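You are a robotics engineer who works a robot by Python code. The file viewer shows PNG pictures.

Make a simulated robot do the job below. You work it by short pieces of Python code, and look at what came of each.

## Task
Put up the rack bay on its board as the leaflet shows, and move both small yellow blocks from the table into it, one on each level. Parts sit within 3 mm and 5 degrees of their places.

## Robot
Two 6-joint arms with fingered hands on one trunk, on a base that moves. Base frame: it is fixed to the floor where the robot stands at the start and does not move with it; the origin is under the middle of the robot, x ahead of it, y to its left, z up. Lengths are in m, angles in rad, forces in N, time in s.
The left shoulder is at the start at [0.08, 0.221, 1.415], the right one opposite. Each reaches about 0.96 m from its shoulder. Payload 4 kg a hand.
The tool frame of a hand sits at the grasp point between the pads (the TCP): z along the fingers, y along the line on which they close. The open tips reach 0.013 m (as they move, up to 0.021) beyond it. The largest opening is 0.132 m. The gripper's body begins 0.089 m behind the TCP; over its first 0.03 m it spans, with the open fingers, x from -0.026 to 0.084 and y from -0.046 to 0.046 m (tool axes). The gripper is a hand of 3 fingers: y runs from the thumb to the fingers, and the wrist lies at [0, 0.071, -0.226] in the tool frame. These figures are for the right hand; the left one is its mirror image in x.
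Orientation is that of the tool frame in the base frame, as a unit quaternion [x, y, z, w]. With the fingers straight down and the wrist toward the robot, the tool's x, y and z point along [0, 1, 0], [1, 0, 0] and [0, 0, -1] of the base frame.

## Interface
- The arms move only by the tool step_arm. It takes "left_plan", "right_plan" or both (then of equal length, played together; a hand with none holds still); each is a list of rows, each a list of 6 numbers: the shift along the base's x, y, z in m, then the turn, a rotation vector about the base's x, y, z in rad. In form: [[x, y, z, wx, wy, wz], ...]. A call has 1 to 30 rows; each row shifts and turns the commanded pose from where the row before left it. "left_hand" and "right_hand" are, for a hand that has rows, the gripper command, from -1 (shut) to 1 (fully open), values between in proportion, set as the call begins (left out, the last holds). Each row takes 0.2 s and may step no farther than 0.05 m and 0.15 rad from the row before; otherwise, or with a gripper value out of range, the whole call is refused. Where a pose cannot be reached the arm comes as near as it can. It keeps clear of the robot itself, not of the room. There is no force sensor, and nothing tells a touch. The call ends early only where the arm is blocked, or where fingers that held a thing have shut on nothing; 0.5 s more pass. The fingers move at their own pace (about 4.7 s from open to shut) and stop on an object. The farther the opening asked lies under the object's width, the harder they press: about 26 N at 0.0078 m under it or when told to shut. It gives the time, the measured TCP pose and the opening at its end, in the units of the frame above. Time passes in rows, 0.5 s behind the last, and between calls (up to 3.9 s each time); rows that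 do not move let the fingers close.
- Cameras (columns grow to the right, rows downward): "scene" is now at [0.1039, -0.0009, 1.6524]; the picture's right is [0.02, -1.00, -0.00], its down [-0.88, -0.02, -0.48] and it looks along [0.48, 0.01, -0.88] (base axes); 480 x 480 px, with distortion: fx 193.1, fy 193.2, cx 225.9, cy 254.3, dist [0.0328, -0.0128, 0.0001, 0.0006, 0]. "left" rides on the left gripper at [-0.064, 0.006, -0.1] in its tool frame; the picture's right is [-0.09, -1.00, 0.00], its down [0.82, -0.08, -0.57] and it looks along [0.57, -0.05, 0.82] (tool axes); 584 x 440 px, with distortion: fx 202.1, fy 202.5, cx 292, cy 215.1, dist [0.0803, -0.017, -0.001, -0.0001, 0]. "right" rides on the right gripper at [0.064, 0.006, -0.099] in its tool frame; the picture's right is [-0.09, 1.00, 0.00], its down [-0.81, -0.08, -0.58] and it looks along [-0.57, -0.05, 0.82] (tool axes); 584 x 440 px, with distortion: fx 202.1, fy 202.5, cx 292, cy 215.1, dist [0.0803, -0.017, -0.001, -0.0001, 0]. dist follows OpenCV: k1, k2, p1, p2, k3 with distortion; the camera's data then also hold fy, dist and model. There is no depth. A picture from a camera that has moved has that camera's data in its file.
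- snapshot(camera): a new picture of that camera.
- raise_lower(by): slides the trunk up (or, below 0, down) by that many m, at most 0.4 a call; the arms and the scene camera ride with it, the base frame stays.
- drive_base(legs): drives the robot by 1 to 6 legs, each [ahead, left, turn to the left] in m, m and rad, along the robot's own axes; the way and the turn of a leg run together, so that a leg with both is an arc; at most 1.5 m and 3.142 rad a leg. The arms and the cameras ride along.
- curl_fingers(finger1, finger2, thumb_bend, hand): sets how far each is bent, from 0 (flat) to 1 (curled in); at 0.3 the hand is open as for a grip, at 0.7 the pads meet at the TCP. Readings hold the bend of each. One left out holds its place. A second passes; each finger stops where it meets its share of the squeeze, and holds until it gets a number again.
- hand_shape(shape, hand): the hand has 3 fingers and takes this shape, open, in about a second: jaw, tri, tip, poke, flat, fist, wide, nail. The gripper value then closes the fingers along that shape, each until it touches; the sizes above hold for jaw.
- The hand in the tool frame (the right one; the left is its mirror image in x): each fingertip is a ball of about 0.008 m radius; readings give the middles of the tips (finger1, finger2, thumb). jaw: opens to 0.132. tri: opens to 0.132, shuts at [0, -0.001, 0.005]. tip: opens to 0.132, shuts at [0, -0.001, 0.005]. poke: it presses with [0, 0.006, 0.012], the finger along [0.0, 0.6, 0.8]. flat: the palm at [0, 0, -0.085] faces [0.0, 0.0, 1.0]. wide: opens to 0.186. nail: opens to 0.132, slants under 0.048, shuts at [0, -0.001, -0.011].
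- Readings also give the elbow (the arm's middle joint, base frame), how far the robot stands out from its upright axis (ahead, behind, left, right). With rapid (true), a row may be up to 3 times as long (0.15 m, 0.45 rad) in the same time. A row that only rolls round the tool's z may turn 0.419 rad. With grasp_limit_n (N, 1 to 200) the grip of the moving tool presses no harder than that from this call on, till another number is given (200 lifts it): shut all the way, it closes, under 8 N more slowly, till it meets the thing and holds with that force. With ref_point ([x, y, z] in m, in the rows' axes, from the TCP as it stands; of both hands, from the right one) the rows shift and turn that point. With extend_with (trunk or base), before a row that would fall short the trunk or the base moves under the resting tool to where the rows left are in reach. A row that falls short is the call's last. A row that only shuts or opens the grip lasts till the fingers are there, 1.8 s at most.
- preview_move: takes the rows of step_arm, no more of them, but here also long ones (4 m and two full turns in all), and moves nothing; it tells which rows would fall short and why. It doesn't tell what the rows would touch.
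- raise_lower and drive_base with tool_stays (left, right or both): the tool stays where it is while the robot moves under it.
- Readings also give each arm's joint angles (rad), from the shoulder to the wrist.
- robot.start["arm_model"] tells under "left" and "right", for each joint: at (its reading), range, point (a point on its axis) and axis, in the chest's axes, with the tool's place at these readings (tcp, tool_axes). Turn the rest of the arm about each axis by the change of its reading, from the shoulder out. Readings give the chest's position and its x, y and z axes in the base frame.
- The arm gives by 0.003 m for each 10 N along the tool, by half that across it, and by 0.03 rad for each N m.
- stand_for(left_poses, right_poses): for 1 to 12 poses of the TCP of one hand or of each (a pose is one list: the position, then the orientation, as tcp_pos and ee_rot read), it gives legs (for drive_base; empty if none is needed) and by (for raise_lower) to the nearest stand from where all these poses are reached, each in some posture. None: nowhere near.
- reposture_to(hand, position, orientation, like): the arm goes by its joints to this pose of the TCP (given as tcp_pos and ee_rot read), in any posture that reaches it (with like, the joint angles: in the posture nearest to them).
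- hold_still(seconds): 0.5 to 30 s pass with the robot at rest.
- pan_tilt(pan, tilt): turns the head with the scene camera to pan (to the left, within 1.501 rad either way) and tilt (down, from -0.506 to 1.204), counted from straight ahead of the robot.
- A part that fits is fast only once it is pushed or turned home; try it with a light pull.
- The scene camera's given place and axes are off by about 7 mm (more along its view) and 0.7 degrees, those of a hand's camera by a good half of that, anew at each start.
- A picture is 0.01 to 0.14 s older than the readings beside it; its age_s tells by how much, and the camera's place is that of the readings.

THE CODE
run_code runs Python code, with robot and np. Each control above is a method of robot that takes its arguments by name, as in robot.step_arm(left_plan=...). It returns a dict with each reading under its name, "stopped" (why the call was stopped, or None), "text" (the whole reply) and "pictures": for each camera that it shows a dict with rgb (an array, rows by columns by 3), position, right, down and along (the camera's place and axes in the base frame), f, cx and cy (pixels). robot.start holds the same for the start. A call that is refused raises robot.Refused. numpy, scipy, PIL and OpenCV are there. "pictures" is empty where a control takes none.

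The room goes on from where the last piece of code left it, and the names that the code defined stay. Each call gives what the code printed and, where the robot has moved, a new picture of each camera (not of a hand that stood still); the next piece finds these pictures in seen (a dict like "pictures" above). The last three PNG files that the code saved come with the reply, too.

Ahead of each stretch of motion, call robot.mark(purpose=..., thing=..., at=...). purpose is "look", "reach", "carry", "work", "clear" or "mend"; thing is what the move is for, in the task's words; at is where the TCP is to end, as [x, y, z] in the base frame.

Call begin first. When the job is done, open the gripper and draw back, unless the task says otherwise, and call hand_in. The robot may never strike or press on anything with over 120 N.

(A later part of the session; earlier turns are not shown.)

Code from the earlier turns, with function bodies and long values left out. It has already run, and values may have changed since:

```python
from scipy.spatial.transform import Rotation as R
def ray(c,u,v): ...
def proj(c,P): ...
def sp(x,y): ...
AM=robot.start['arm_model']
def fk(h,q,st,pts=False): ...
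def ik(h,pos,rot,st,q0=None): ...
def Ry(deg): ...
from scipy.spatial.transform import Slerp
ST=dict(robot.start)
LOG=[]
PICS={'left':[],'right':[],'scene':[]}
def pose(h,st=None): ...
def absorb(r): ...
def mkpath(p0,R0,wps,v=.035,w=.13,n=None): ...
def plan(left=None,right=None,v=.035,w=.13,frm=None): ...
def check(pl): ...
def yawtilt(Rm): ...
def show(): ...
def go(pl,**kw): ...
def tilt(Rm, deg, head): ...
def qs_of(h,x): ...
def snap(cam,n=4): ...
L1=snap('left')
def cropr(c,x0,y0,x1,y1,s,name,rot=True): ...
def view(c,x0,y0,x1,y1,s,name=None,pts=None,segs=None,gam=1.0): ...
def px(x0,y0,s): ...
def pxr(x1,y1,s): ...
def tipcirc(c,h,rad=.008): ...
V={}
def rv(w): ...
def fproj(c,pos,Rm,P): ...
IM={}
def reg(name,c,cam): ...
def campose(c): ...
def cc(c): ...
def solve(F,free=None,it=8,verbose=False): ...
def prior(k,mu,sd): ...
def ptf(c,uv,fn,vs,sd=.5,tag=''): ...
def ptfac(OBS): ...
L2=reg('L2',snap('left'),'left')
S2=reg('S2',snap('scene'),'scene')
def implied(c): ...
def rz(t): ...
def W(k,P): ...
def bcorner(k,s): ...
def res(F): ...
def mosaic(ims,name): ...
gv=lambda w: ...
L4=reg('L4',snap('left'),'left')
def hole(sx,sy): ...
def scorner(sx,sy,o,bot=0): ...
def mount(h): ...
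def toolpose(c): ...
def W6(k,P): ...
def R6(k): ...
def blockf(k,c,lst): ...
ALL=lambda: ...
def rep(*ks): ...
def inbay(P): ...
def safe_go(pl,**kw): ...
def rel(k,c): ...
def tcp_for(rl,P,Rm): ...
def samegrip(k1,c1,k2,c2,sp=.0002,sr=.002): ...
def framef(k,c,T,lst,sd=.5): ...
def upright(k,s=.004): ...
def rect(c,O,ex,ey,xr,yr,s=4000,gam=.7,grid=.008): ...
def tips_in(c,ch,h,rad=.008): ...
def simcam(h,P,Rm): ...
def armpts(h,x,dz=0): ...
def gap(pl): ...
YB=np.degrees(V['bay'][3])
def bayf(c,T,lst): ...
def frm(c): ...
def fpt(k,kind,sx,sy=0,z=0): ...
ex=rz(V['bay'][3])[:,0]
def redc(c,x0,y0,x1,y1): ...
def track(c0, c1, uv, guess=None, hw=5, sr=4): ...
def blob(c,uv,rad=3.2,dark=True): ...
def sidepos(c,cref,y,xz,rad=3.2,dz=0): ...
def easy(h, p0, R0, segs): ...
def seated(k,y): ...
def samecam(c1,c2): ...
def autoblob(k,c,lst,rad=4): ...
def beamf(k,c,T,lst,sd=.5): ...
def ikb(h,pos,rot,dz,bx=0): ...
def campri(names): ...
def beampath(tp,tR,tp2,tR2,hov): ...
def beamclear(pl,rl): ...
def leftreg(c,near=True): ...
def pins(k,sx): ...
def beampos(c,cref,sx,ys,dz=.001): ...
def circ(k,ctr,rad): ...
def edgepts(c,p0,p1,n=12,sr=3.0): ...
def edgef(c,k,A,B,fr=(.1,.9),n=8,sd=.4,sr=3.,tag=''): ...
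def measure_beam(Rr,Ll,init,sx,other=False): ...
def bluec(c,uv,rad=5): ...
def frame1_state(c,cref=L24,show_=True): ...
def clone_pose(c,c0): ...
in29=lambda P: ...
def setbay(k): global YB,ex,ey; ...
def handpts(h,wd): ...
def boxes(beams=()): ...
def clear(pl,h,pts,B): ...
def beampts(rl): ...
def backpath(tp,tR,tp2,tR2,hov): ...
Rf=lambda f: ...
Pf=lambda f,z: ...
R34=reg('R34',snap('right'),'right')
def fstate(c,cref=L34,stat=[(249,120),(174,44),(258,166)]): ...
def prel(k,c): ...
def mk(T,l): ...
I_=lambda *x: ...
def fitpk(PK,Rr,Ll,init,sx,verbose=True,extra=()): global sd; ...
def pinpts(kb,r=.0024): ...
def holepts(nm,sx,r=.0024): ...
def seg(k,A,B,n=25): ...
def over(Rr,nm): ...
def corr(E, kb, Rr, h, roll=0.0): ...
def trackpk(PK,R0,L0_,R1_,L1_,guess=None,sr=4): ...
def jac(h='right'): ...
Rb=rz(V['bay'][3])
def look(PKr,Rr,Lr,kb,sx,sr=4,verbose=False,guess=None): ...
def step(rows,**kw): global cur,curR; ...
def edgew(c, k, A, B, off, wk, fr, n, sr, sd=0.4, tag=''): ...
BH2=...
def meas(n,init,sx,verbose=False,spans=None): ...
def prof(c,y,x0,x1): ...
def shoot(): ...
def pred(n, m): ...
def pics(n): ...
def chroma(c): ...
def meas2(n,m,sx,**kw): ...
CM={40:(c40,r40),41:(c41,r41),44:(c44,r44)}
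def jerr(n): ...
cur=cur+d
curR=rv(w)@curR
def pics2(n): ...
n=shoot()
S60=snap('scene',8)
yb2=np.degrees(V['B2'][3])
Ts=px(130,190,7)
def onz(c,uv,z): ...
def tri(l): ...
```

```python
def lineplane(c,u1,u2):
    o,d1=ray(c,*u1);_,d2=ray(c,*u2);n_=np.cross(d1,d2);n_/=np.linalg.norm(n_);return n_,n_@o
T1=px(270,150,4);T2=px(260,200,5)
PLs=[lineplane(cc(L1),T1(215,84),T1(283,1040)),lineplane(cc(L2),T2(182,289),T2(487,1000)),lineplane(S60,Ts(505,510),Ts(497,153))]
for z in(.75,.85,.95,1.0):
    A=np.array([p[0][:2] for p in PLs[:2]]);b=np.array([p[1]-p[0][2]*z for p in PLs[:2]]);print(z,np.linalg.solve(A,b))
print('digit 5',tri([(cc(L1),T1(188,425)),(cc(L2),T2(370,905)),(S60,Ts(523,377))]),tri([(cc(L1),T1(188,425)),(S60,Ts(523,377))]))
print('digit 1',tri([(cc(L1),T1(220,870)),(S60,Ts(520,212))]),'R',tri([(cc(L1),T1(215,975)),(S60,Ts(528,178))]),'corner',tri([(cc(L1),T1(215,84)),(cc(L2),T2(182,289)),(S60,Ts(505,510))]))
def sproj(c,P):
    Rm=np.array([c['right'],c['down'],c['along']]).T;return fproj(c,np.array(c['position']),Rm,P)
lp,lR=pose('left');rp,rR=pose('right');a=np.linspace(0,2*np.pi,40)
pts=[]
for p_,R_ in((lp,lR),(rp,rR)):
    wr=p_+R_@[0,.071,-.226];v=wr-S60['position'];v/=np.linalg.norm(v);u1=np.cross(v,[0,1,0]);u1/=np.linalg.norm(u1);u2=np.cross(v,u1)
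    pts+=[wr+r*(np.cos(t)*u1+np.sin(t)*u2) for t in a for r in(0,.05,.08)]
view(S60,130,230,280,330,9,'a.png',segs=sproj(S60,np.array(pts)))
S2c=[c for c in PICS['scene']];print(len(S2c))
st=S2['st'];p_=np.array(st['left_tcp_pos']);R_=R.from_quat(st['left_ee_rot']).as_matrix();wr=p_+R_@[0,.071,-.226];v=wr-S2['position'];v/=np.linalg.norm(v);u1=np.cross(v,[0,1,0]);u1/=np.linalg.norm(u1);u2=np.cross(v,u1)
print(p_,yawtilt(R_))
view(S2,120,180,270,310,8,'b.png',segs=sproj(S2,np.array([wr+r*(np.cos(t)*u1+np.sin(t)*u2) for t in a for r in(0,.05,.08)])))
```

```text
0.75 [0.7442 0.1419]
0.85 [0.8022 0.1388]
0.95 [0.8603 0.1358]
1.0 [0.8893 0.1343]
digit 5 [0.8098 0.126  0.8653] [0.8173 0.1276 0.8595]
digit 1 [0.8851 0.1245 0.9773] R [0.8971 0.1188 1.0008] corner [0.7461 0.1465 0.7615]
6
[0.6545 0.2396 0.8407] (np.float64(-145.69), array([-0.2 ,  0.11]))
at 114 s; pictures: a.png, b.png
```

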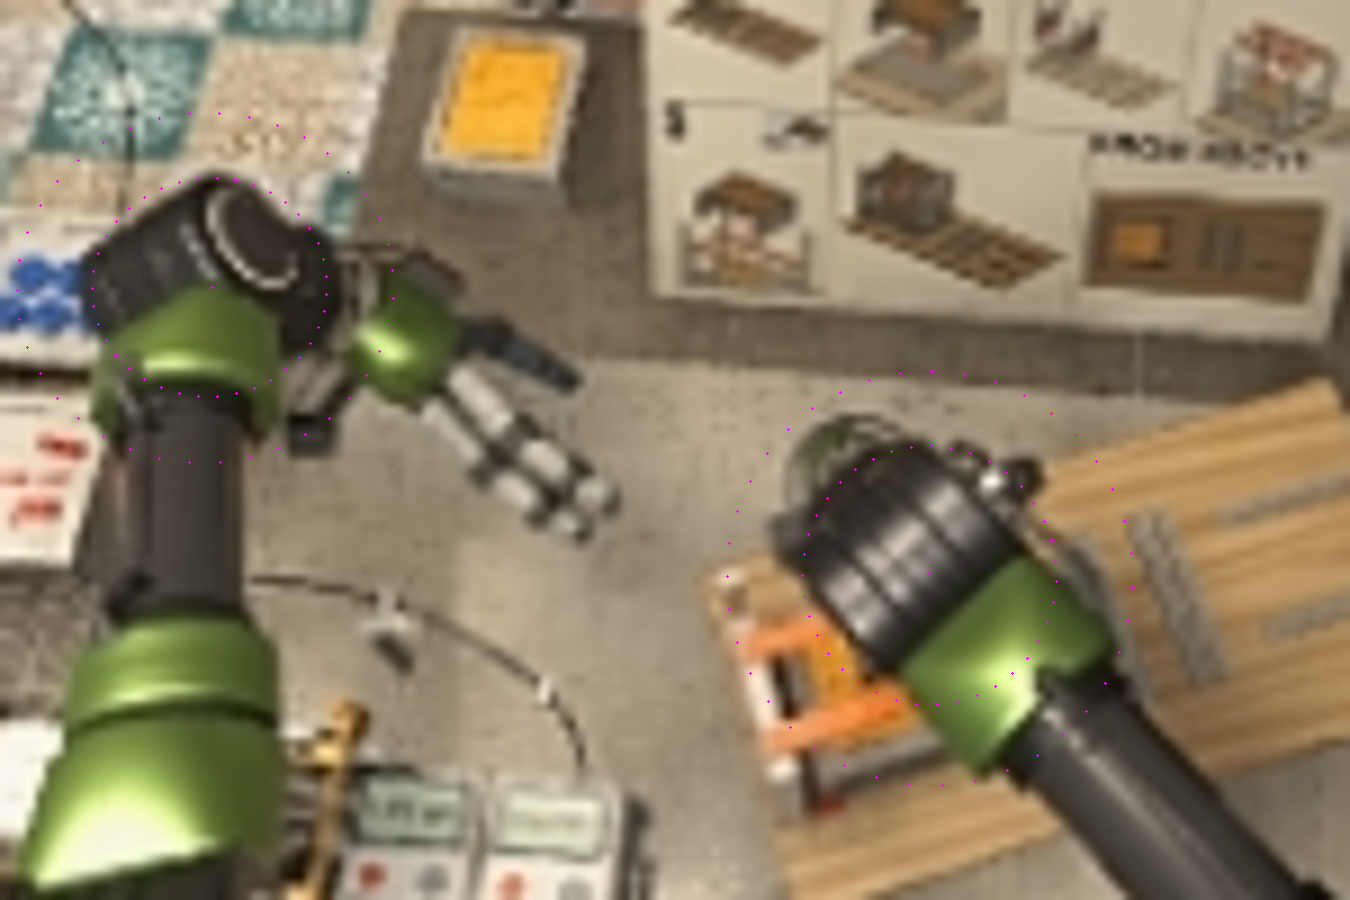

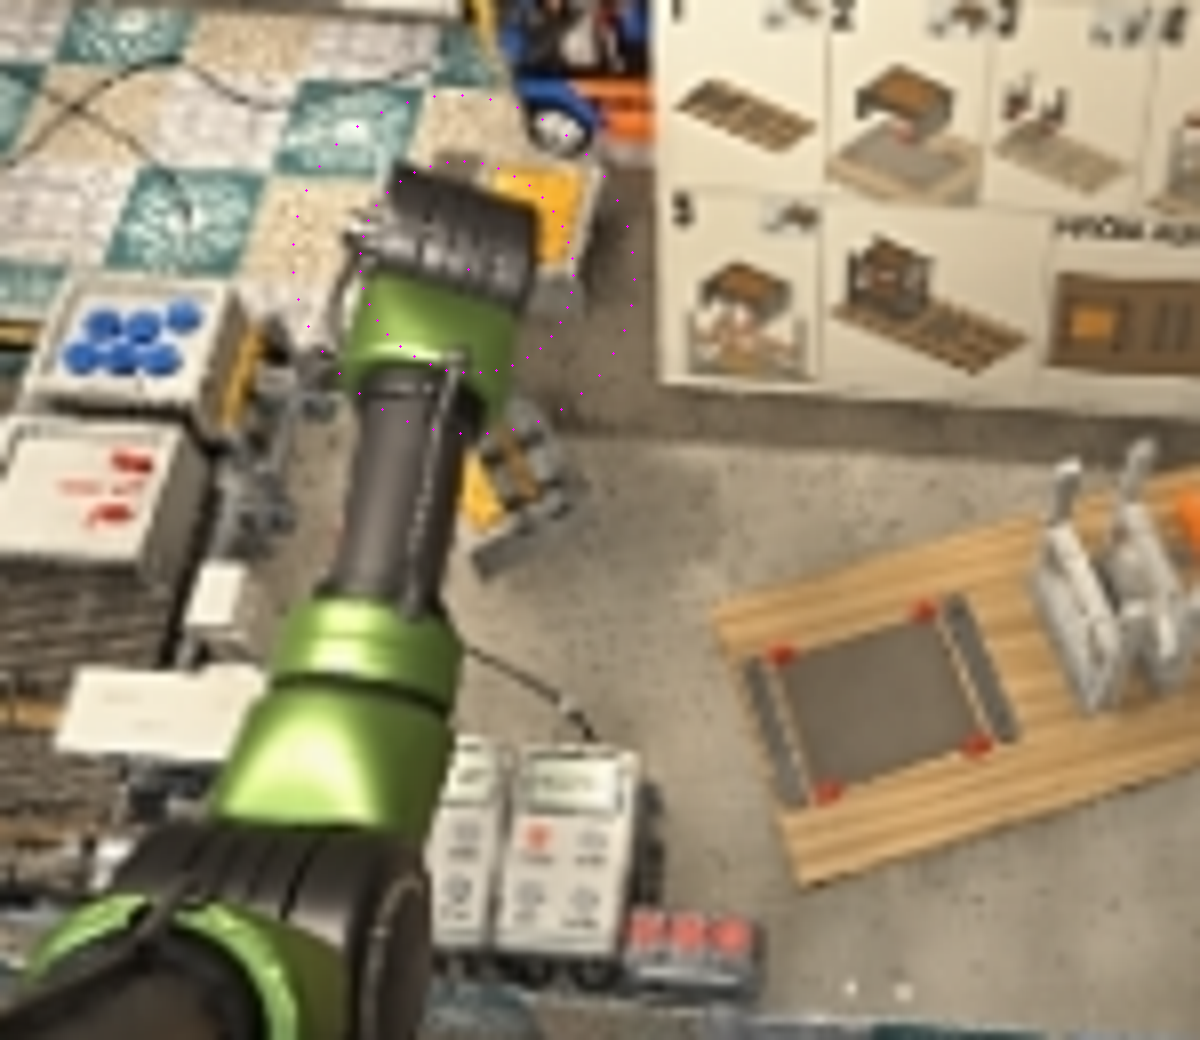

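```python
def lean(yaw,th=17,side=1.2): return Ry(yaw)@R.from_rotvec([-side,th,0],degrees=True).as_matrix()
RB=lean(yb2);print('tool z',RB[:,2],'wrist',RB@[0,.071,-.226])
tips=np.array([[-.012,.052,.0065],[.012,.052,.0065],[0,-.052,.0045]]);print('tip dz',(tips@RB.T)[:,2])
gB=W6('B2',[0,0,.0459-.0073])-RB@[0,0,.0055];print(gB)
RP=lean(YB-180);gP=W('bay',[0,0,.082+.0459-.0073])-RP@[0,0,.0055];print(gP,RP[:,2]@Rb)
for dz in(.1,.08,.06,.04,.02,0): print(dz,'grasp',ikb('left',gB,RB,dz,.167),'place',ikb('left',gP,RP,dz,.167),'over',ikb('left',gP+[0,0,.07],RP,dz,.167)[0])
ax7=np.array(AM['left']['tool_axes'])@np.array(AM['left']['axis'][6]);print('j7 axis',ax7,np.array(AM['left']['tool_axes']).T@np.array(AM['left']['axis'][6]))
# right observer
t_,Rm_=mount('right');res_=[]
tg=W('bay',[[sx*.05,sy*.074,z] for sx in(-1,1) for sy in(-1,1) for z in(0,.128)])
for y in(-.2,-.24,-.28):
  for x in(-.08,-.04,0,.04):
    for z in(.95,1.0):
      for yaw in range(90,181,15):
        for tl in(0,10,20,30):
            Rt=tilt(Ry(YB+yaw),tl,YB+90);p_=np.r_[W('bay',[x,y,0])[:2],z];uv=fproj(R60,p_+Rt@t_,Rt@Rm_,tg)
            vis=((uv[:,0]>10)&(uv[:,0]<574)&(uv[:,1]>10)&((uv[:,1]<165)|((uv[:,0]>460)&(uv[:,1]<300))|((uv[:,0]>220)&(uv[:,0]<360)&(uv[:,1]>270)&(uv[:,1]<390)))).sum()
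            if vis==8: res_.append((R.from_matrix(Rt@curR.T).magnitude()/.13+np.linalg.norm(p_-cur)/.035,x,y,z,yaw,tl))
res_.sort();k=0
for r_ in res_:
    _,x,y,z,yaw,tl=r_;m=[ikb('right',np.r_[W('bay',[x,y,0])[:2],z],tilt(Ry(YB+yaw),tl,YB+90),.1,.167)]
    if m[0][0]>.15: print(np.round(r_,2),m);k+=1
    if k>8: break
```

```text
tool z [ 0.2888 -0.0497 -0.9561] wrist [-0.0726 -0.0594  0.2175]
tip dz [-0.0086 -0.0016 -0.0054]
[0.8619 0.2435 0.7938]
[ 0.4994 -0.0083  0.8958] [-0.0206 -0.2924 -0.9561]
0.1 grasp (-1.69, array([-0.0666,  0.7163,  0.    ,  0.2116, -0.9521, -0.8497, -0.8693])) place (0.65, array([-0.8485, -0.3384,  0.    ,  1.9159, -0.5839, -1.1158, -1.7142])) over 0.45
0.08 grasp (-0.45, array([-0.0696,  0.7401, -0.    ,  0.2116, -0.9309, -0.8797, -0.9008])) place (0.59, array([-0.8486, -0.3423, -0.    ,  1.9771, -0.5696, -1.1639, -1.7485])) over 0.39
0.06 grasp (0.44, array([-0.0711,  0.6366, -0.    ,  0.4766, -0.8369, -0.991 , -1.0588])) place (0.53, array([-0.8486, -0.3432,  0.    ,  2.0359, -0.5571, -1.2129, -1.7818])) over 0.34
0.04 grasp (0.64, array([-0.0712,  0.5644, -0.    ,  0.6736, -0.783 , -1.0773, -1.1639])) place (0.47, array([-0.8487, -0.3408,  0.    ,  2.0923, -0.5465, -1.263 , -1.8144])) over 0.29
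0.02 grasp (0.77, array([-0.0713,  0.5238,  0.    ,  0.8063, -0.7513, -1.1436, -1.2352])) place (0.42, array([-0.8487, -0.335 , -0.    ,  2.1465, -0.5375, -1.3144, -1.8465])) over 0.25
0 grasp (0.81, array([-0.0713,  0.4969, -0.    ,  0.912 , -0.7289, -1.2019, -1.2929])) place (0.37, array([-0.8488, -0.3257,  0.    ,  2.1984, -0.5303, -1.3671, -1.8785])) over 0.2
j7 axis [-0.0001  0.6428 -0.7661] [ 0.0053  0.6374 -0.7705]
[ 17.8    0.04  -0.2    1.   105.    30.  ] [(0.28, array([ 0.0664, -0.0352, -0.    ,  1.9805, -0.0766, -1.7304, -2.2075]))]
[ 18.44   0.04  -0.24   1.   105.    20.  ] [(0.34, array([ 0.0647, -0.0316,  0.    ,  1.9942, -0.2329, -1.6713, -2.258 ]))]
[ 18.74   0.04  -0.24   1.   105.    30.  ] [(0.29, array([ 0.165 ,  0.01  , -0.    ,  1.9304, -0.0549, -1.7195, -2.2999]))]
[ 19.43   0.04  -0.28   1.   105.    20.  ] [(0.36, array([ 0.1634,  0.0134, -0.    ,  1.9442, -0.2032, -1.6467, -2.3464]))]
[ 19.73   0.04  -0.28   1.   105.    30.  ] [(0.3, array([ 0.254 ,  0.0635,  0.    ,  1.8683, -0.035 , -1.7072, -2.3834]))]
[21.38  0.   -0.28  1.   90.   20.  ] [(0.23, array([ 0.1871, -0.0381,  0.    ,  2.0034, -0.306 , -1.7779, -2.1842]))]
[21.58  0.04 -0.28  1.   90.   30.  ] [(0.17, array([ 0.2249,  0.101 ,  0.    ,  1.8268, -0.1511, -1.8333, -2.1765]))]
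[21.59  0.   -0.28  1.   90.   30.  ] [(0.17, array([ 0.2814,  0.0151,  0.    ,  1.9281, -0.1458, -1.8407, -2.233 ]))]
at 114 s; pictures: none, as the robot has not moved
```

```python
def fullhand(h,wd):
    s=1 if h=='right' else -1
    return np.vstack([handpts(h,wd),[[0,0,-.12,.042],[0,.071,-.226,.057],[s*.064,.006,-.11,.025]],[[0,.071*f,-.141-.085*f,.042] for f in np.linspace(0,1,5)]])
LEAF=np.array([[.744+.58*(z-.75)+dx,.142-.03*(z-.75)-dy,z] for z in np.linspace(.75,1.03,57) for dx,dy in[(0,d_) for d_ in np.arange(0,.42,.01)]+[(f*(1.03-z)*.8,0) for f in np.linspace(0,1,20)]])
LEAF[:,0]-=.05*(.142-LEAF[:,1])
from scipy.spatial import cKDTree
LT=cKDTree(LEAF)
def cl2(pl,h,pts,dz=0):
    o1=[];o2=[];o3=[]
    for p_,q_ in zip(pl[h][1],pl[h][2].as_matrix()):
        w_=p_+[0,0,dz]+pts[:,:3]@q_.T;o1.append((LT.query(w_)[0]-pts[:,3]).min())
        b=(w_-V['B2'][:3])@R6('B2')-[0,0,.023];o2.append((np.linalg.norm(np.maximum(np.abs(b)-[.0435,.0517,.023],0),axis=1)-pts[:,3]).min())
        o3.append((w_[:,2]-pts[:,3]).min())
    print(h,'leaflet',(np.array(o1)*1000).astype(int),'\n block2',(np.array(o2)*1000).astype(int),'\n lowest',np.round(o3,3))
DZ=.055
hov=gB+[-.004,0,.04]
RO2=tilt(Ry(YB+105),20,YB+90);PO2=np.r_[W('bay',[.04,-.25,0])[:2],.96]
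print(fproj(R60,PO2+RO2@t_,RO2@Rm_,tg).round(),ikb('right',PO2+[0,0,DZ],RO2,.1,.167))
lp,lR=pose('left')
sl=Slerp([0,1],R.from_matrix([lR,RB]));sr_=Slerp([0,1],R.from_matrix([curR,RO2]))
pl=easy('right',cur,curR,[(np.r_[cur[:2],.925],curR,3),(np.r_[W('bay',[.03,-.07,0])[:2],.975],sr_(.3).as_matrix(),4),(PO2+[0,0,DZ],RO2,7)])
pl.update(easy('left',lp,lR,[(np.array([.70,.228,.89]),sl(.45).as_matrix(),6),(hov+[0,0,DZ],RB,8)]))
B=boxes(beams=(-1,1))
print('right/rack',clear(pl,'right',handpts('right',.025),B));print('left/rack',clear(pl,'left',fullhand('left',.12),B).min())
cl2(pl,'left',fullhand('left',.11));cl2(pl,'right',fullhand('right',.025))
pd=easy('left',hov+[0,0,DZ],RB,[(hov,RB,3),(gB,RB,3)]);cl2(pd,'left',fullhand('left',.106))
check(pl)
```

```text
[[381.  62.]
 [481.  66.]
 [457.  80.]
 [569.  91.]
 [353. 142.]
 [415. 178.]
 [420. 147.]
 [496. 177.]] (0.3, array([ 0.0903, -0.009 , -0.    ,  2.0151, -0.2265, -1.7084, -2.291 ]))
right/rack [  5   5   6  18  33  46  56  55  55  51  50  49  51  55  59  65  73  84  91 100 111 123 136 148 160 169 178 182 185]
left/rack 67
left leaflet [ 98 101 106 113 122 131 136 119  95  70  48  34  32  33  33] 
 block2 [128 131 127 117 108 100  93  83  73  67  67  70  74  77  80] 
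 lowest [0.799 0.804 0.813 0.825 0.837 0.847 0.853 0.855 0.858 0.861 0.863 0.866 0.869 0.872 0.874]
right leaflet [200 208 224 238 241 240 235 230 224 217 209 201 196 193 194] 
 block2 [305 311 323 335 345 357 371 386 404 427 449 466 483 494 498] 
 lowest [0.835 0.85  0.883 0.91  0.925 0.939 0.95  0.959 0.967 0.974 0.981 0.987 0.992 0.995 0.996]
left leaflet [35 35 34 34 33 33 32] 
 block2 [79 69 46 27 14  7  4] 
 lowest [0.874 0.863 0.84  0.819 0.802 0.786 0.779]
right 14 min [-0.72 -0.2  -0.    1.7  -0.25 -1.71 -2.74] max [ 0.09 -0.01  0.    2.1  -0.19 -0.97 -2.29] end [ 0.09 -0.01 -0.    2.02 -0.23 -1.71 -2.29]
left 14 min [-0.07 -0.01 -0.    0.92 -0.73 -1.2  -2.81] max [ 0.23  0.48 -0.    1.53  0.5  -1.12 -1.29] end [-0.07  0.48 -0.    0.92 -0.73 -1.2  -1.29]
every row is in reach
left fingertips at the last pose, as now bent (base frame): [[0.841, 0.177, 0.88], [0.864, 0.175, 0.887], [0.866, 0.312, 0.883]]
right fingertips at the last pose, as now bent (base frame): [[0.604, -0.229, 1.013], [0.625, -0.216, 1.015], [0.628, -0.241, 1.008]]
at 114 s; pictures: scene
```

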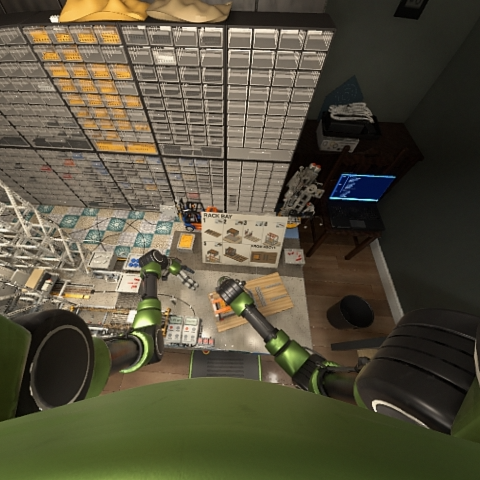

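```python
robot.mark(purpose='clear',thing='second orange beam',at=[float(x) for x in PO2])
step([[0]*6],right_hand=gv(.024));assert ST['right_gripper_width']>.02
n=shoot();E=meas2(n,n-1,1);fstate(IM['L%d'%n])
assert E[:,2].max()<-.0059
robot.mark(purpose='reach',thing='second small yellow block',at=[float(x) for x in gB])
safe_go(pl,left_hand=gv(.106))
absorb(robot.raise_lower(by=-DZ));show()
n=shoot()
view(IM['L%d'%n],0,0,584,440,3,'a.png',pts=fproj(IM['L%d'%n],*campose(IM['L%d'%n]),W6('B2',[[sx*.0435,sy*.0517,.0459] for sx in(-1,1) for sy in(-1,1)])));view(IM['R%d'%n],320,30,584,220,6,'b.png')
```

```text
61 115.4 cmd [ 0.522  -0.0031  0.8498] (np.float64(-160.03), array([-5.76, -2.45])) read [0.5221, -0.0023, 0.8505] [-0.73, -0.192, 0.0, 1.709, -0.26, -0.977, -2.677] 0.0253
61 tips-holes [[-0.14, -0.13, -3.62], [-0.0, -0.4, -6.71]] roll -0.06 +- 0.6 holes [[24.07, -68.03, 71.9], [24.07, 68.21, 72.06]]
M_61 in tool [-0.0004 -0.0013  0.0071] [6.17 0.75 1.11] tool [ 0.5221 -0.0025  0.8504] (np.float64(-159.79), array([-5.58, -2.51]))
L61 cam shift [-0.25 -1.  ] F1 foot near/far [[-0.5, 0.1], [-0.3, -0.0]] bar far [-0.3, 0.4] | F2 foot, bar, top [[-0.3, 0.2], [-0.4, 0.7], [-5.2, -2.3]]
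Traceback (most recent call last):
  File "code112", line 4, in <module>
    assert E[:,2].max()<-.0059
           ^^^^^^^^^^^^^^^^^^^
AssertionError
at 115 s; pictures: scene, right
```

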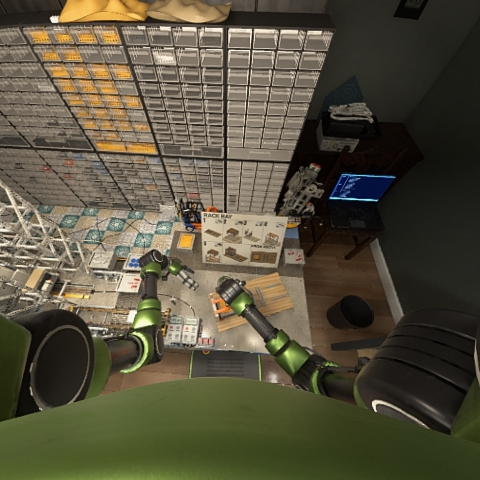

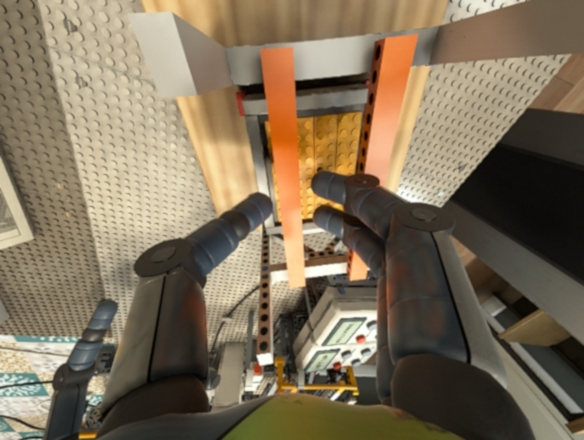

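```python
mosaic([view(c,150,115,240,215,9,gam=.7) for c in(L60,L61)],'a.png')
def bw(c,kb):
    out=[]
    for x in np.linspace(-.069,-.063,4):
        e=[]
        for s in(-1,1):
            uv=fproj(c,*campose(c),W6(kb,[[x-.0005,s*.0062,.01],[x+.0005,s*.0062,.01]]));e.append(edgepts(chroma(c),uv[0],uv[1],1,3)[0])
        out.append(np.linalg.norm(e[0]-e[1]))
    return np.mean(out)
for n in(57,58,59,60,61):
    c=IM['R%d'%n];w_=bw(c,'M_%d'%n);h=campose(c)[0][2]-V['bay'][2]-.082;print(n,round(w_,2),'cam height over seated top',round(h,4),'product',round(w_*h,3))
for u in[(170,140),(210,165),(214,169)]: print(u,track(L60,L61,u,hw=3,sr=3))
```

```text
57 32.63 cam height over seated top 0.1078 product 3.518
58 32.56 cam height over seated top 0.1034 product 3.366
59 32.92 cam height over seated top 0.0987 product 3.25
60 32.44 cam height over seated top 0.0998 product 3.238
61 32.07 cam height over seated top 0.101 product 3.239
(170, 140) (array([170.75, 140.  ]), 0.947567343711853)
(210, 165) (array([210.5  , 165.125]), 0.8908171057701111)
(214, 169) (array([214.25, 169.  ]), 0.9112693071365356)
at 115 s; pictures: a.png
```

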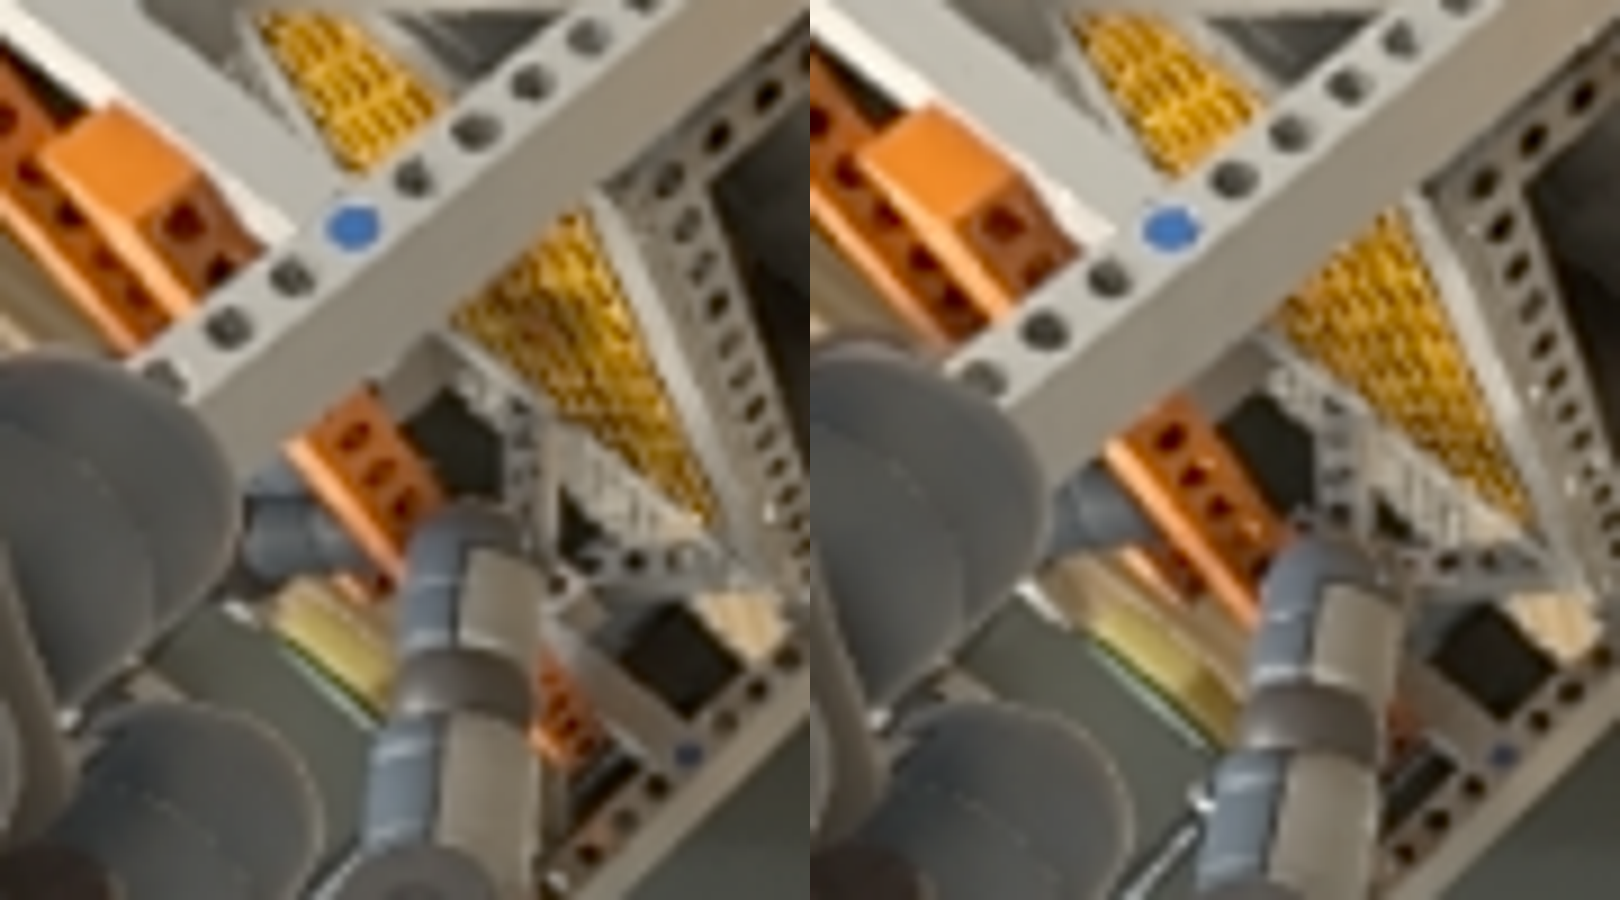

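```python
robot.mark(purpose='reach',thing='second small yellow block',at=[float(x) for x in gB])
safe_go(pl,left_hand=gv(.106))
absorb(robot.raise_lower(by=-DZ));show()
n=shoot()
view(IM['L%d'%n],0,0,584,440,3,'a.png',pts=fproj(IM['L%d'%n],*campose(IM['L%d'%n]),W6('B2',[[sx*.0435,sy*.0517,.0459] for sx in(-1,1) for sy in(-1,1)])));view(IM['R%d'%n],320,30,584,220,6,'b.png')
```

```text
left [0.8585 0.2423 0.8873] (np.float64(-95.92), array([16.44, -2.53])) 0.1056 [0.38, 0.38, 0.38]
right [ 0.6197 -0.2317  1.016 ] (np.float64(125.32), array([-6.66, 18.04])) 0.0254 [0.63, 0.63, 0.62]
t 119.5 stopped None chest [0.173, -0.0, 1.5147]
left [0.8569 0.2424 0.8337] (np.float64(-95.81), array([16.44, -2.52])) 0.1056 [0.38, 0.38, 0.38]
right [ 0.6201 -0.2326  0.9618] (np.float64(125.32), array([-6.66, 18.04])) 0.0254 [0.63, 0.63, 0.62]
t 120.8 stopped None chest [0.1737, 0.0009, 1.4591]
62 120.8 cmd [ 0.522  -0.0031  0.8498] (np.float64(-160.03), array([-5.76, -2.45])) read [0.6201, -0.2326, 0.9618] [0.08, -0.016, 0.0, 2.035, -0.239, -1.719, -2.292] 0.0254
at 121 s; pictures: scene, right, left, a.png, b.png
```

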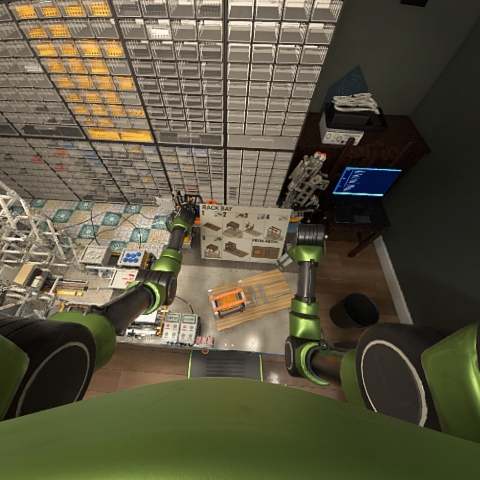

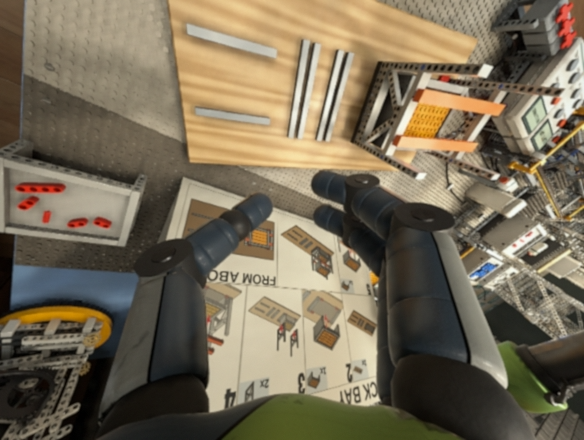

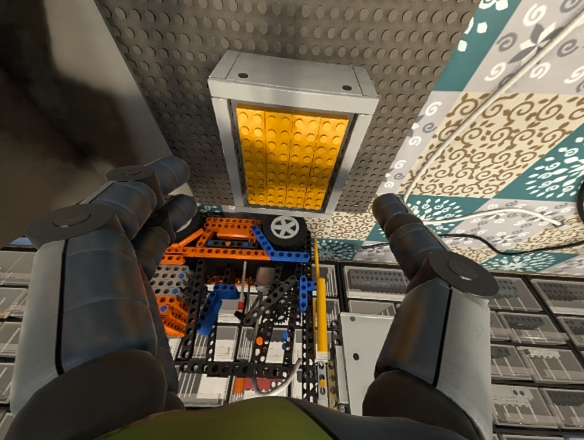

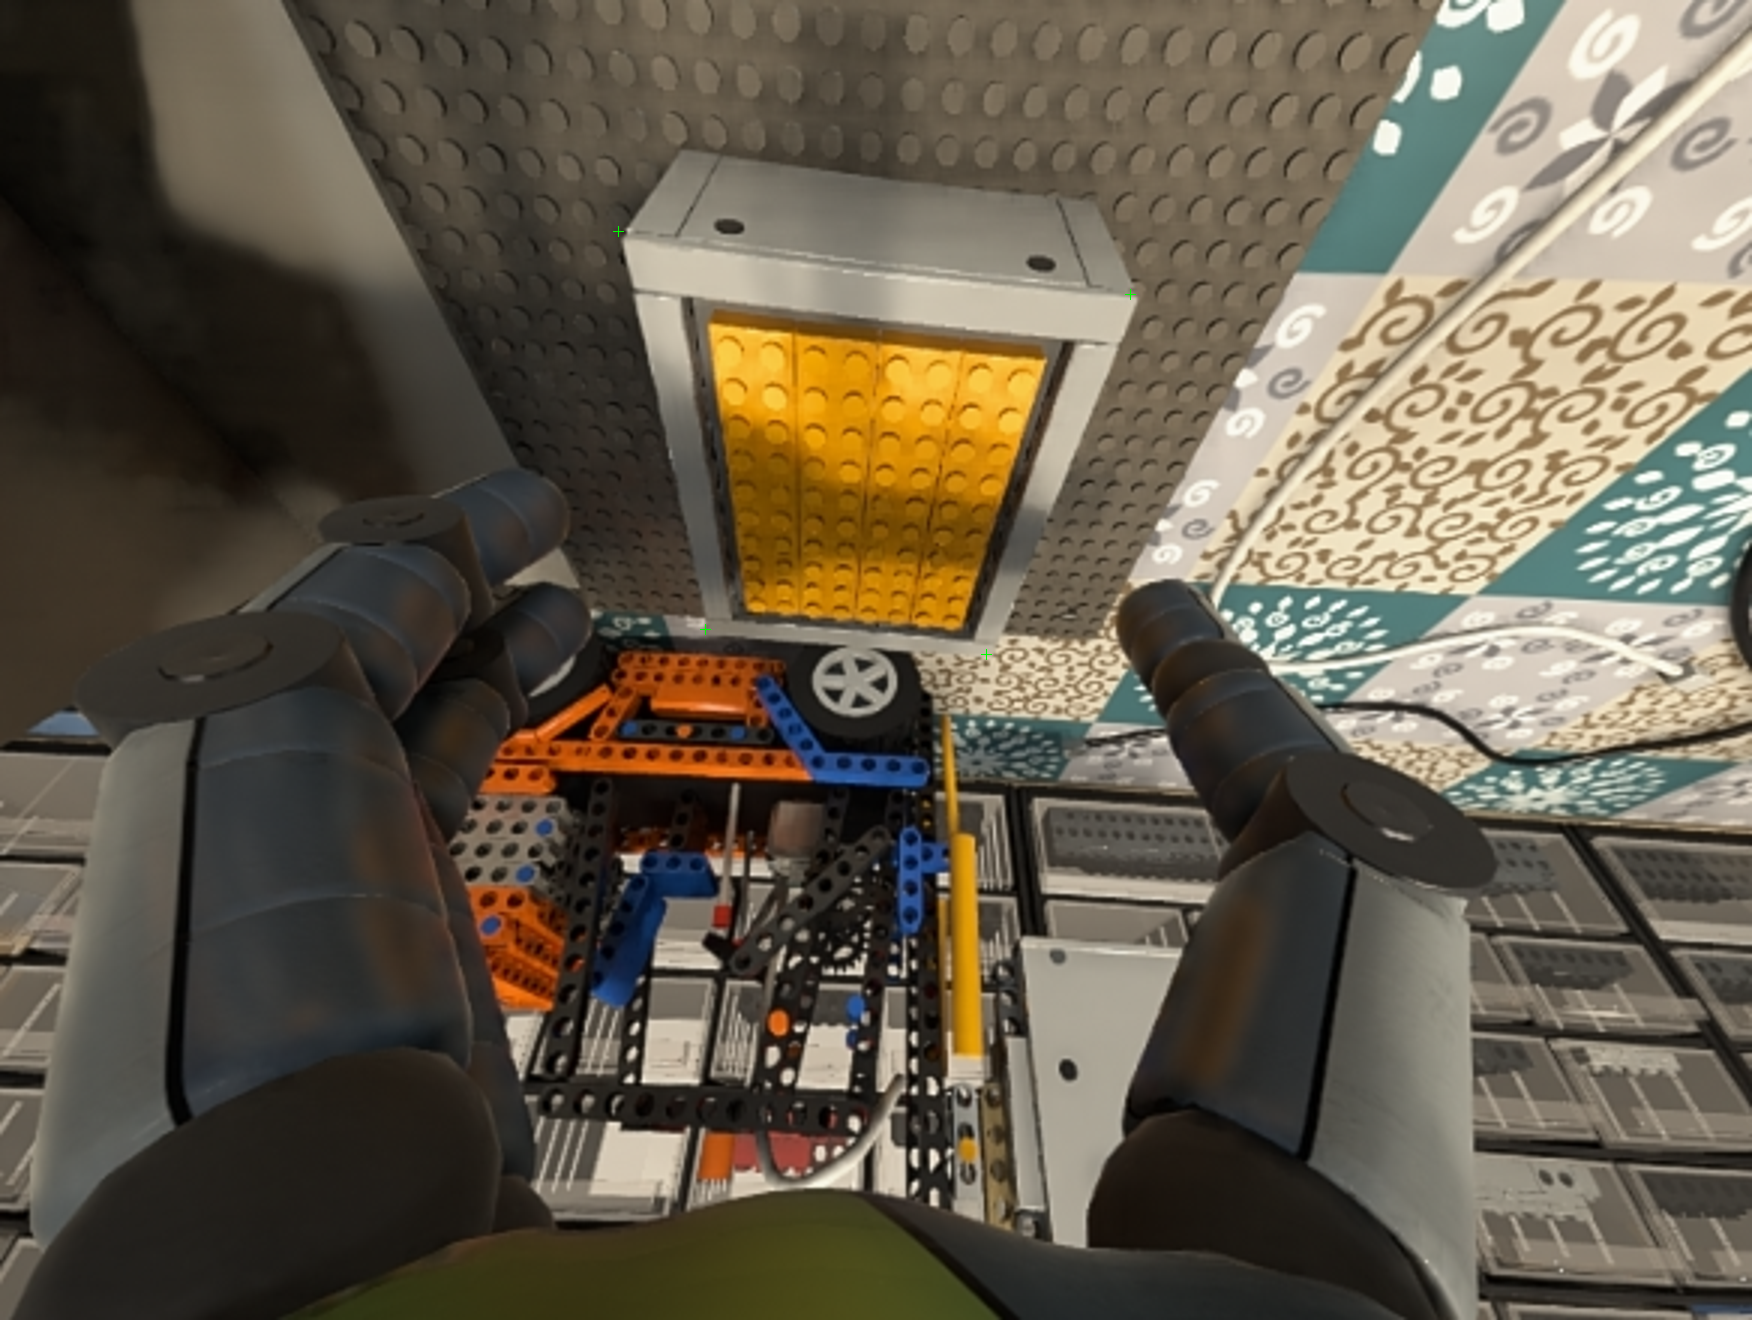

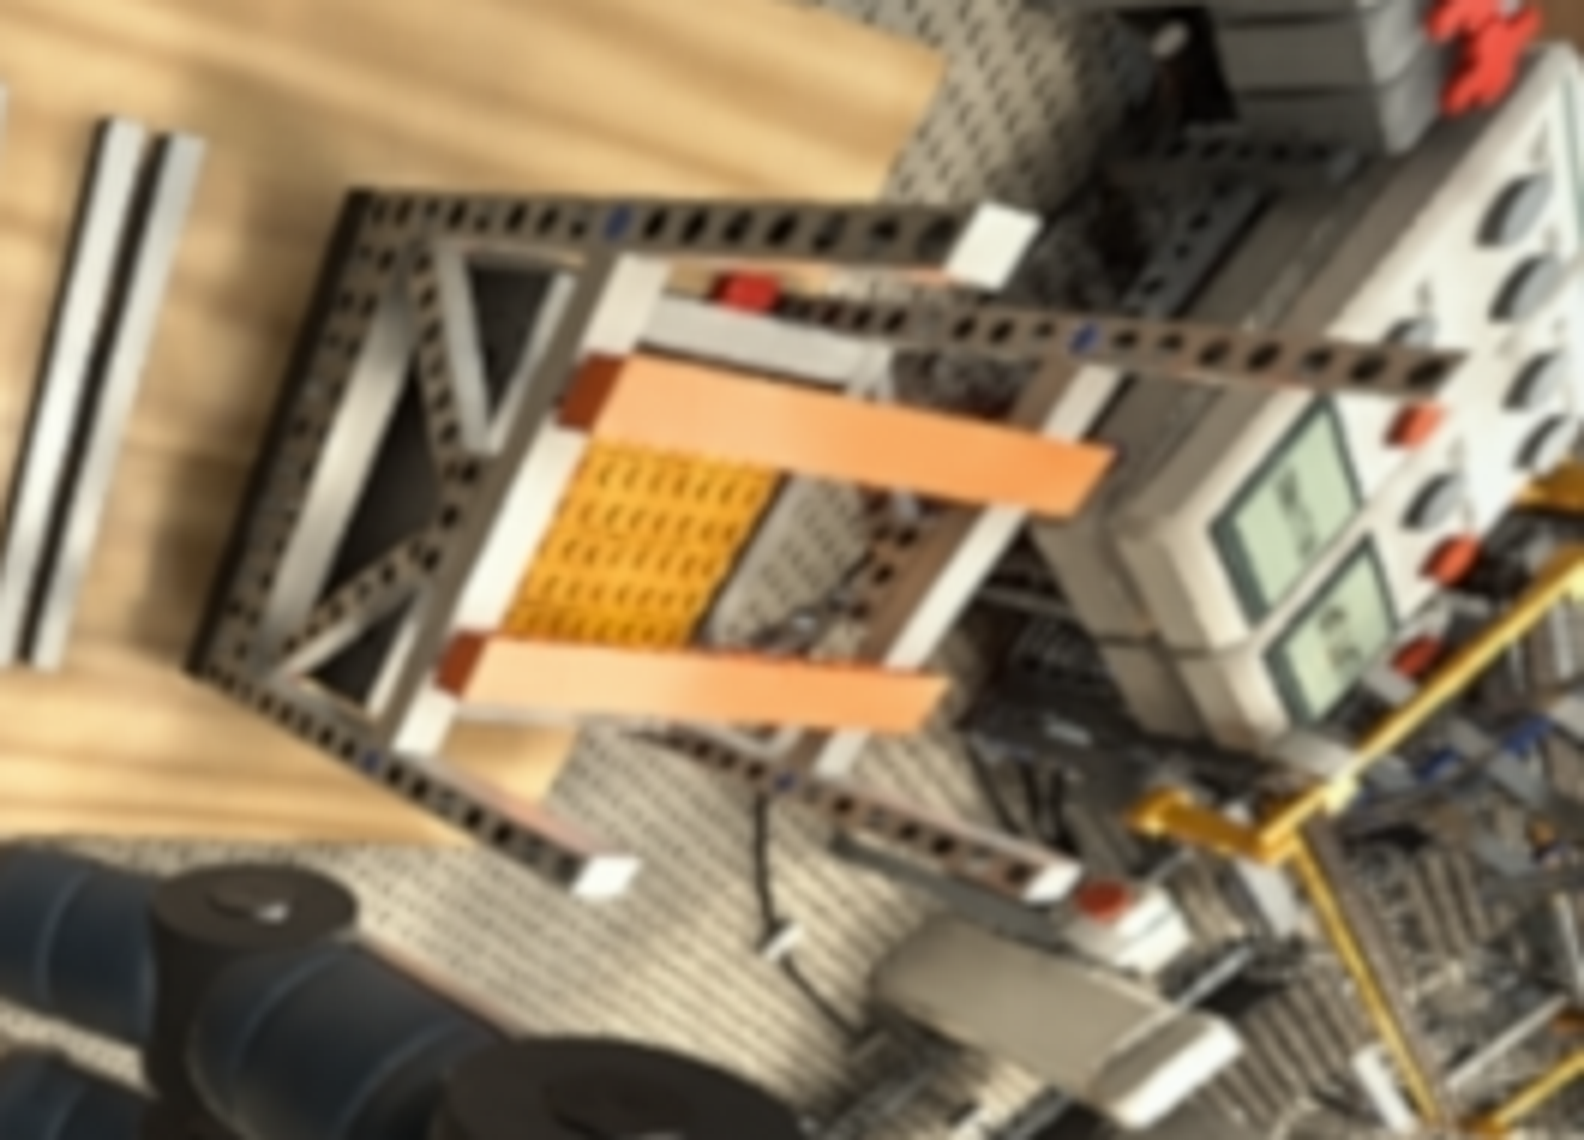

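```python
T3=px(0,0,3);V['B2_62']=V['B2'].copy();V['bd2']=V['bd'].copy()
def blk(k,c,T,l,sd=.5): return [ptf(c,T(*uv),(lambda s=s:W6(k,V['bd2']*np.array(s))),[k,'bd2'],sd=sd,tag=k+str(s)) for uv,s in l]
N62=blk('B2_62',L62,T3,[((622,234),(1,-1,1)),((1138,295),(-1,-1,1)),((702,637),(1,1,1)),((993,656),(-1,1,1)),((679,150),(1,-1,0)),((1093,199),(-1,-1,0))])
sd=solve(N62+campri(['L62'])+[prior('B2_62',V['B2'],[.005,.005,.0005,.05,.002,.002]),prior('bd2',[.044,.052,.046],[.0002,.0002,.0005])],{'B2_62','n_L62','bd2'});rep('B2_62','bd2','n_L62')
print([(f['f']()*.5).round(1) for f in N62])
tp,tR=toolpose(L62);RB2=lean(np.degrees(V['B2_62'][3]));gB=W6('B2_62',[0,0,V['bd2'][2]-.0075])-RB2@[0,0,.0055];print(tp,gB,gB-tp,R.from_matrix(RB2@tR.T).as_rotvec(degrees=True),ST['left_fingertips'])
view(L62,195,40,395,230,7,'a.png',pts=fproj(L62,*campose(L62),W6('B2_62',[V['bd2']*[sx,sy,sz] for sx in(-1,1) for sy in(-1,1) for sz in(0,1)])))
```

```text
B2_62 [ 0.8638  0.2444  0.75   -1.6661 -0.001  -0.001 ] +- [0.0015 0.0015 0.0005 0.0039 0.0019 0.0019] [-95.46  -0.06  -0.06]
bd2 [0.0441 0.052  0.0457] +- [0.0002 0.0002 0.0004] 
n_L62 [-0.     -0.0001 -0.0004  0.0024  0.0024 -0.0001] +- [0.0014 0.0014 0.0008 0.0027 0.0025 0.003 ] [ 0.14  0.14 -0.  ]
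[array([-0.8,  0.4]), array([0.1, 0. ]), array([ 1.8, -0.9]), array([-0.3,  0.4]), array([ 0.5, -0.5]), array([-0.1,  0.1])]
[0.8566 0.2459 0.8338] [0.8622 0.2447 0.7935] [ 0.0055 -0.0012 -0.0404] [-0.4863 -0.1928  0.4432] [[-0.0119, 0.0613, 0.0049], [0.0124, 0.0612, 0.0052], [0.0001, -0.0617, 0.0036]]
at 121 s; pictures: a.png
```

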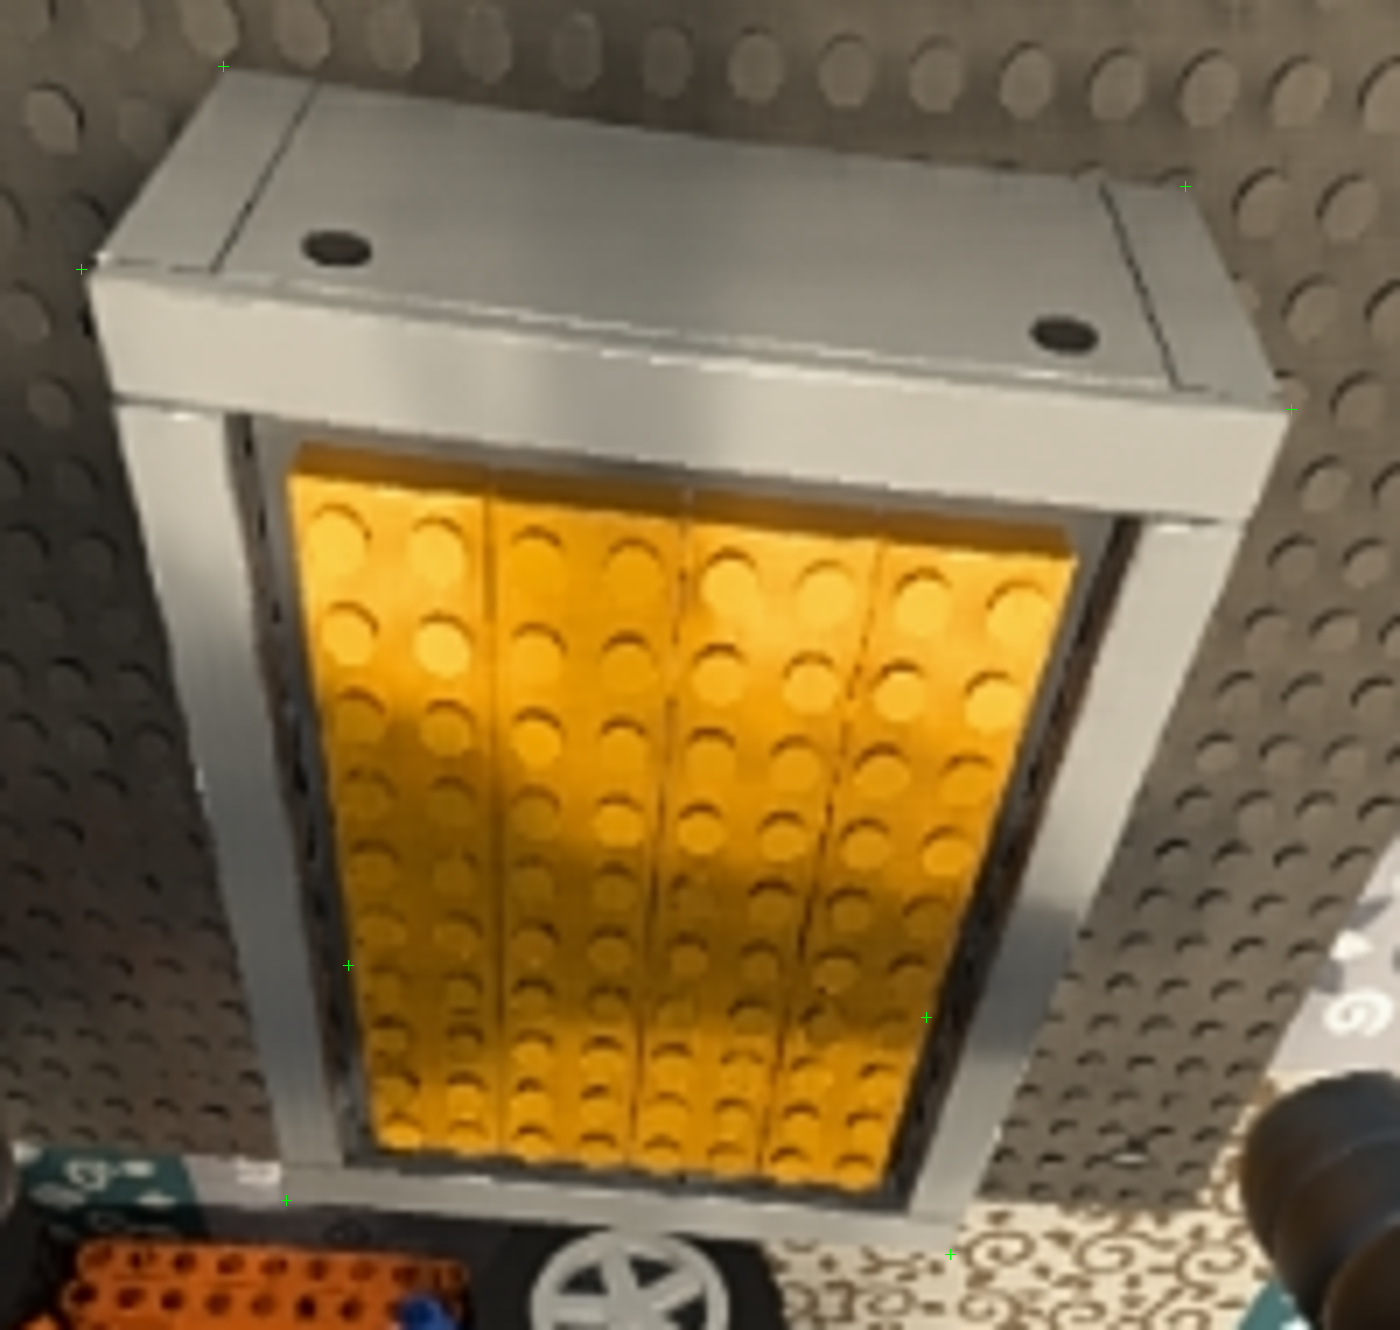

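```python
d=gB-tp;lc=hov.copy();lcR=RB.copy();Rn=rz(.004)@RB
pl=easy('left',lc,lcR,[(lc+d,Rn,4)]);safe_go(pl);lc=lc+d;lcR=Rn
absorb(robot.step_arm(left_plan=[[0]*6],left_hand=-1,grasp_limit_n=15));show();print(ST['left_fingertips'])
n=shoot();view(IM['L%d'%n],100,0,500,320,4,'a.png')
```

```text
left [0.8625 0.2405 0.7917] (np.float64(-95.81), array([16.34, -2.51])) 0.1056 [0.38, 0.38, 0.38]
right [ 0.6203 -0.2326  0.9613] (np.float64(125.32), array([-6.66, 18.04])) 0.0254 [0.63, 0.63, 0.62]
t 122.0 stopped None chest [0.1741, 0.0008, 1.4591]
left [0.8625 0.2404 0.7916] (np.float64(-95.94), array([16.43, -2.65])) 0.0808 [0.45, 0.45, 0.46]
right [ 0.6202 -0.2325  0.9613] (np.float64(125.32), array([-6.66, 18.04])) 0.0254 [0.63, 0.63, 0.62]
t 123.5 stopped None chest [0.1741, 0.0009, 1.4591]
[[-0.0123, 0.0491, 0.005], [0.0119, 0.0487, 0.006], [-0.0004, -0.0491, 0.0047]]
63 123.5 cmd [ 0.522  -0.0031  0.8498] (np.float64(-160.03), array([-5.76, -2.45])) read [0.6202, -0.2325, 0.9613] [0.08, -0.016, 0.0, 2.035, -0.239, -1.719, -2.292] 0.0254
at 124 s; pictures: scene, left, a.png
```

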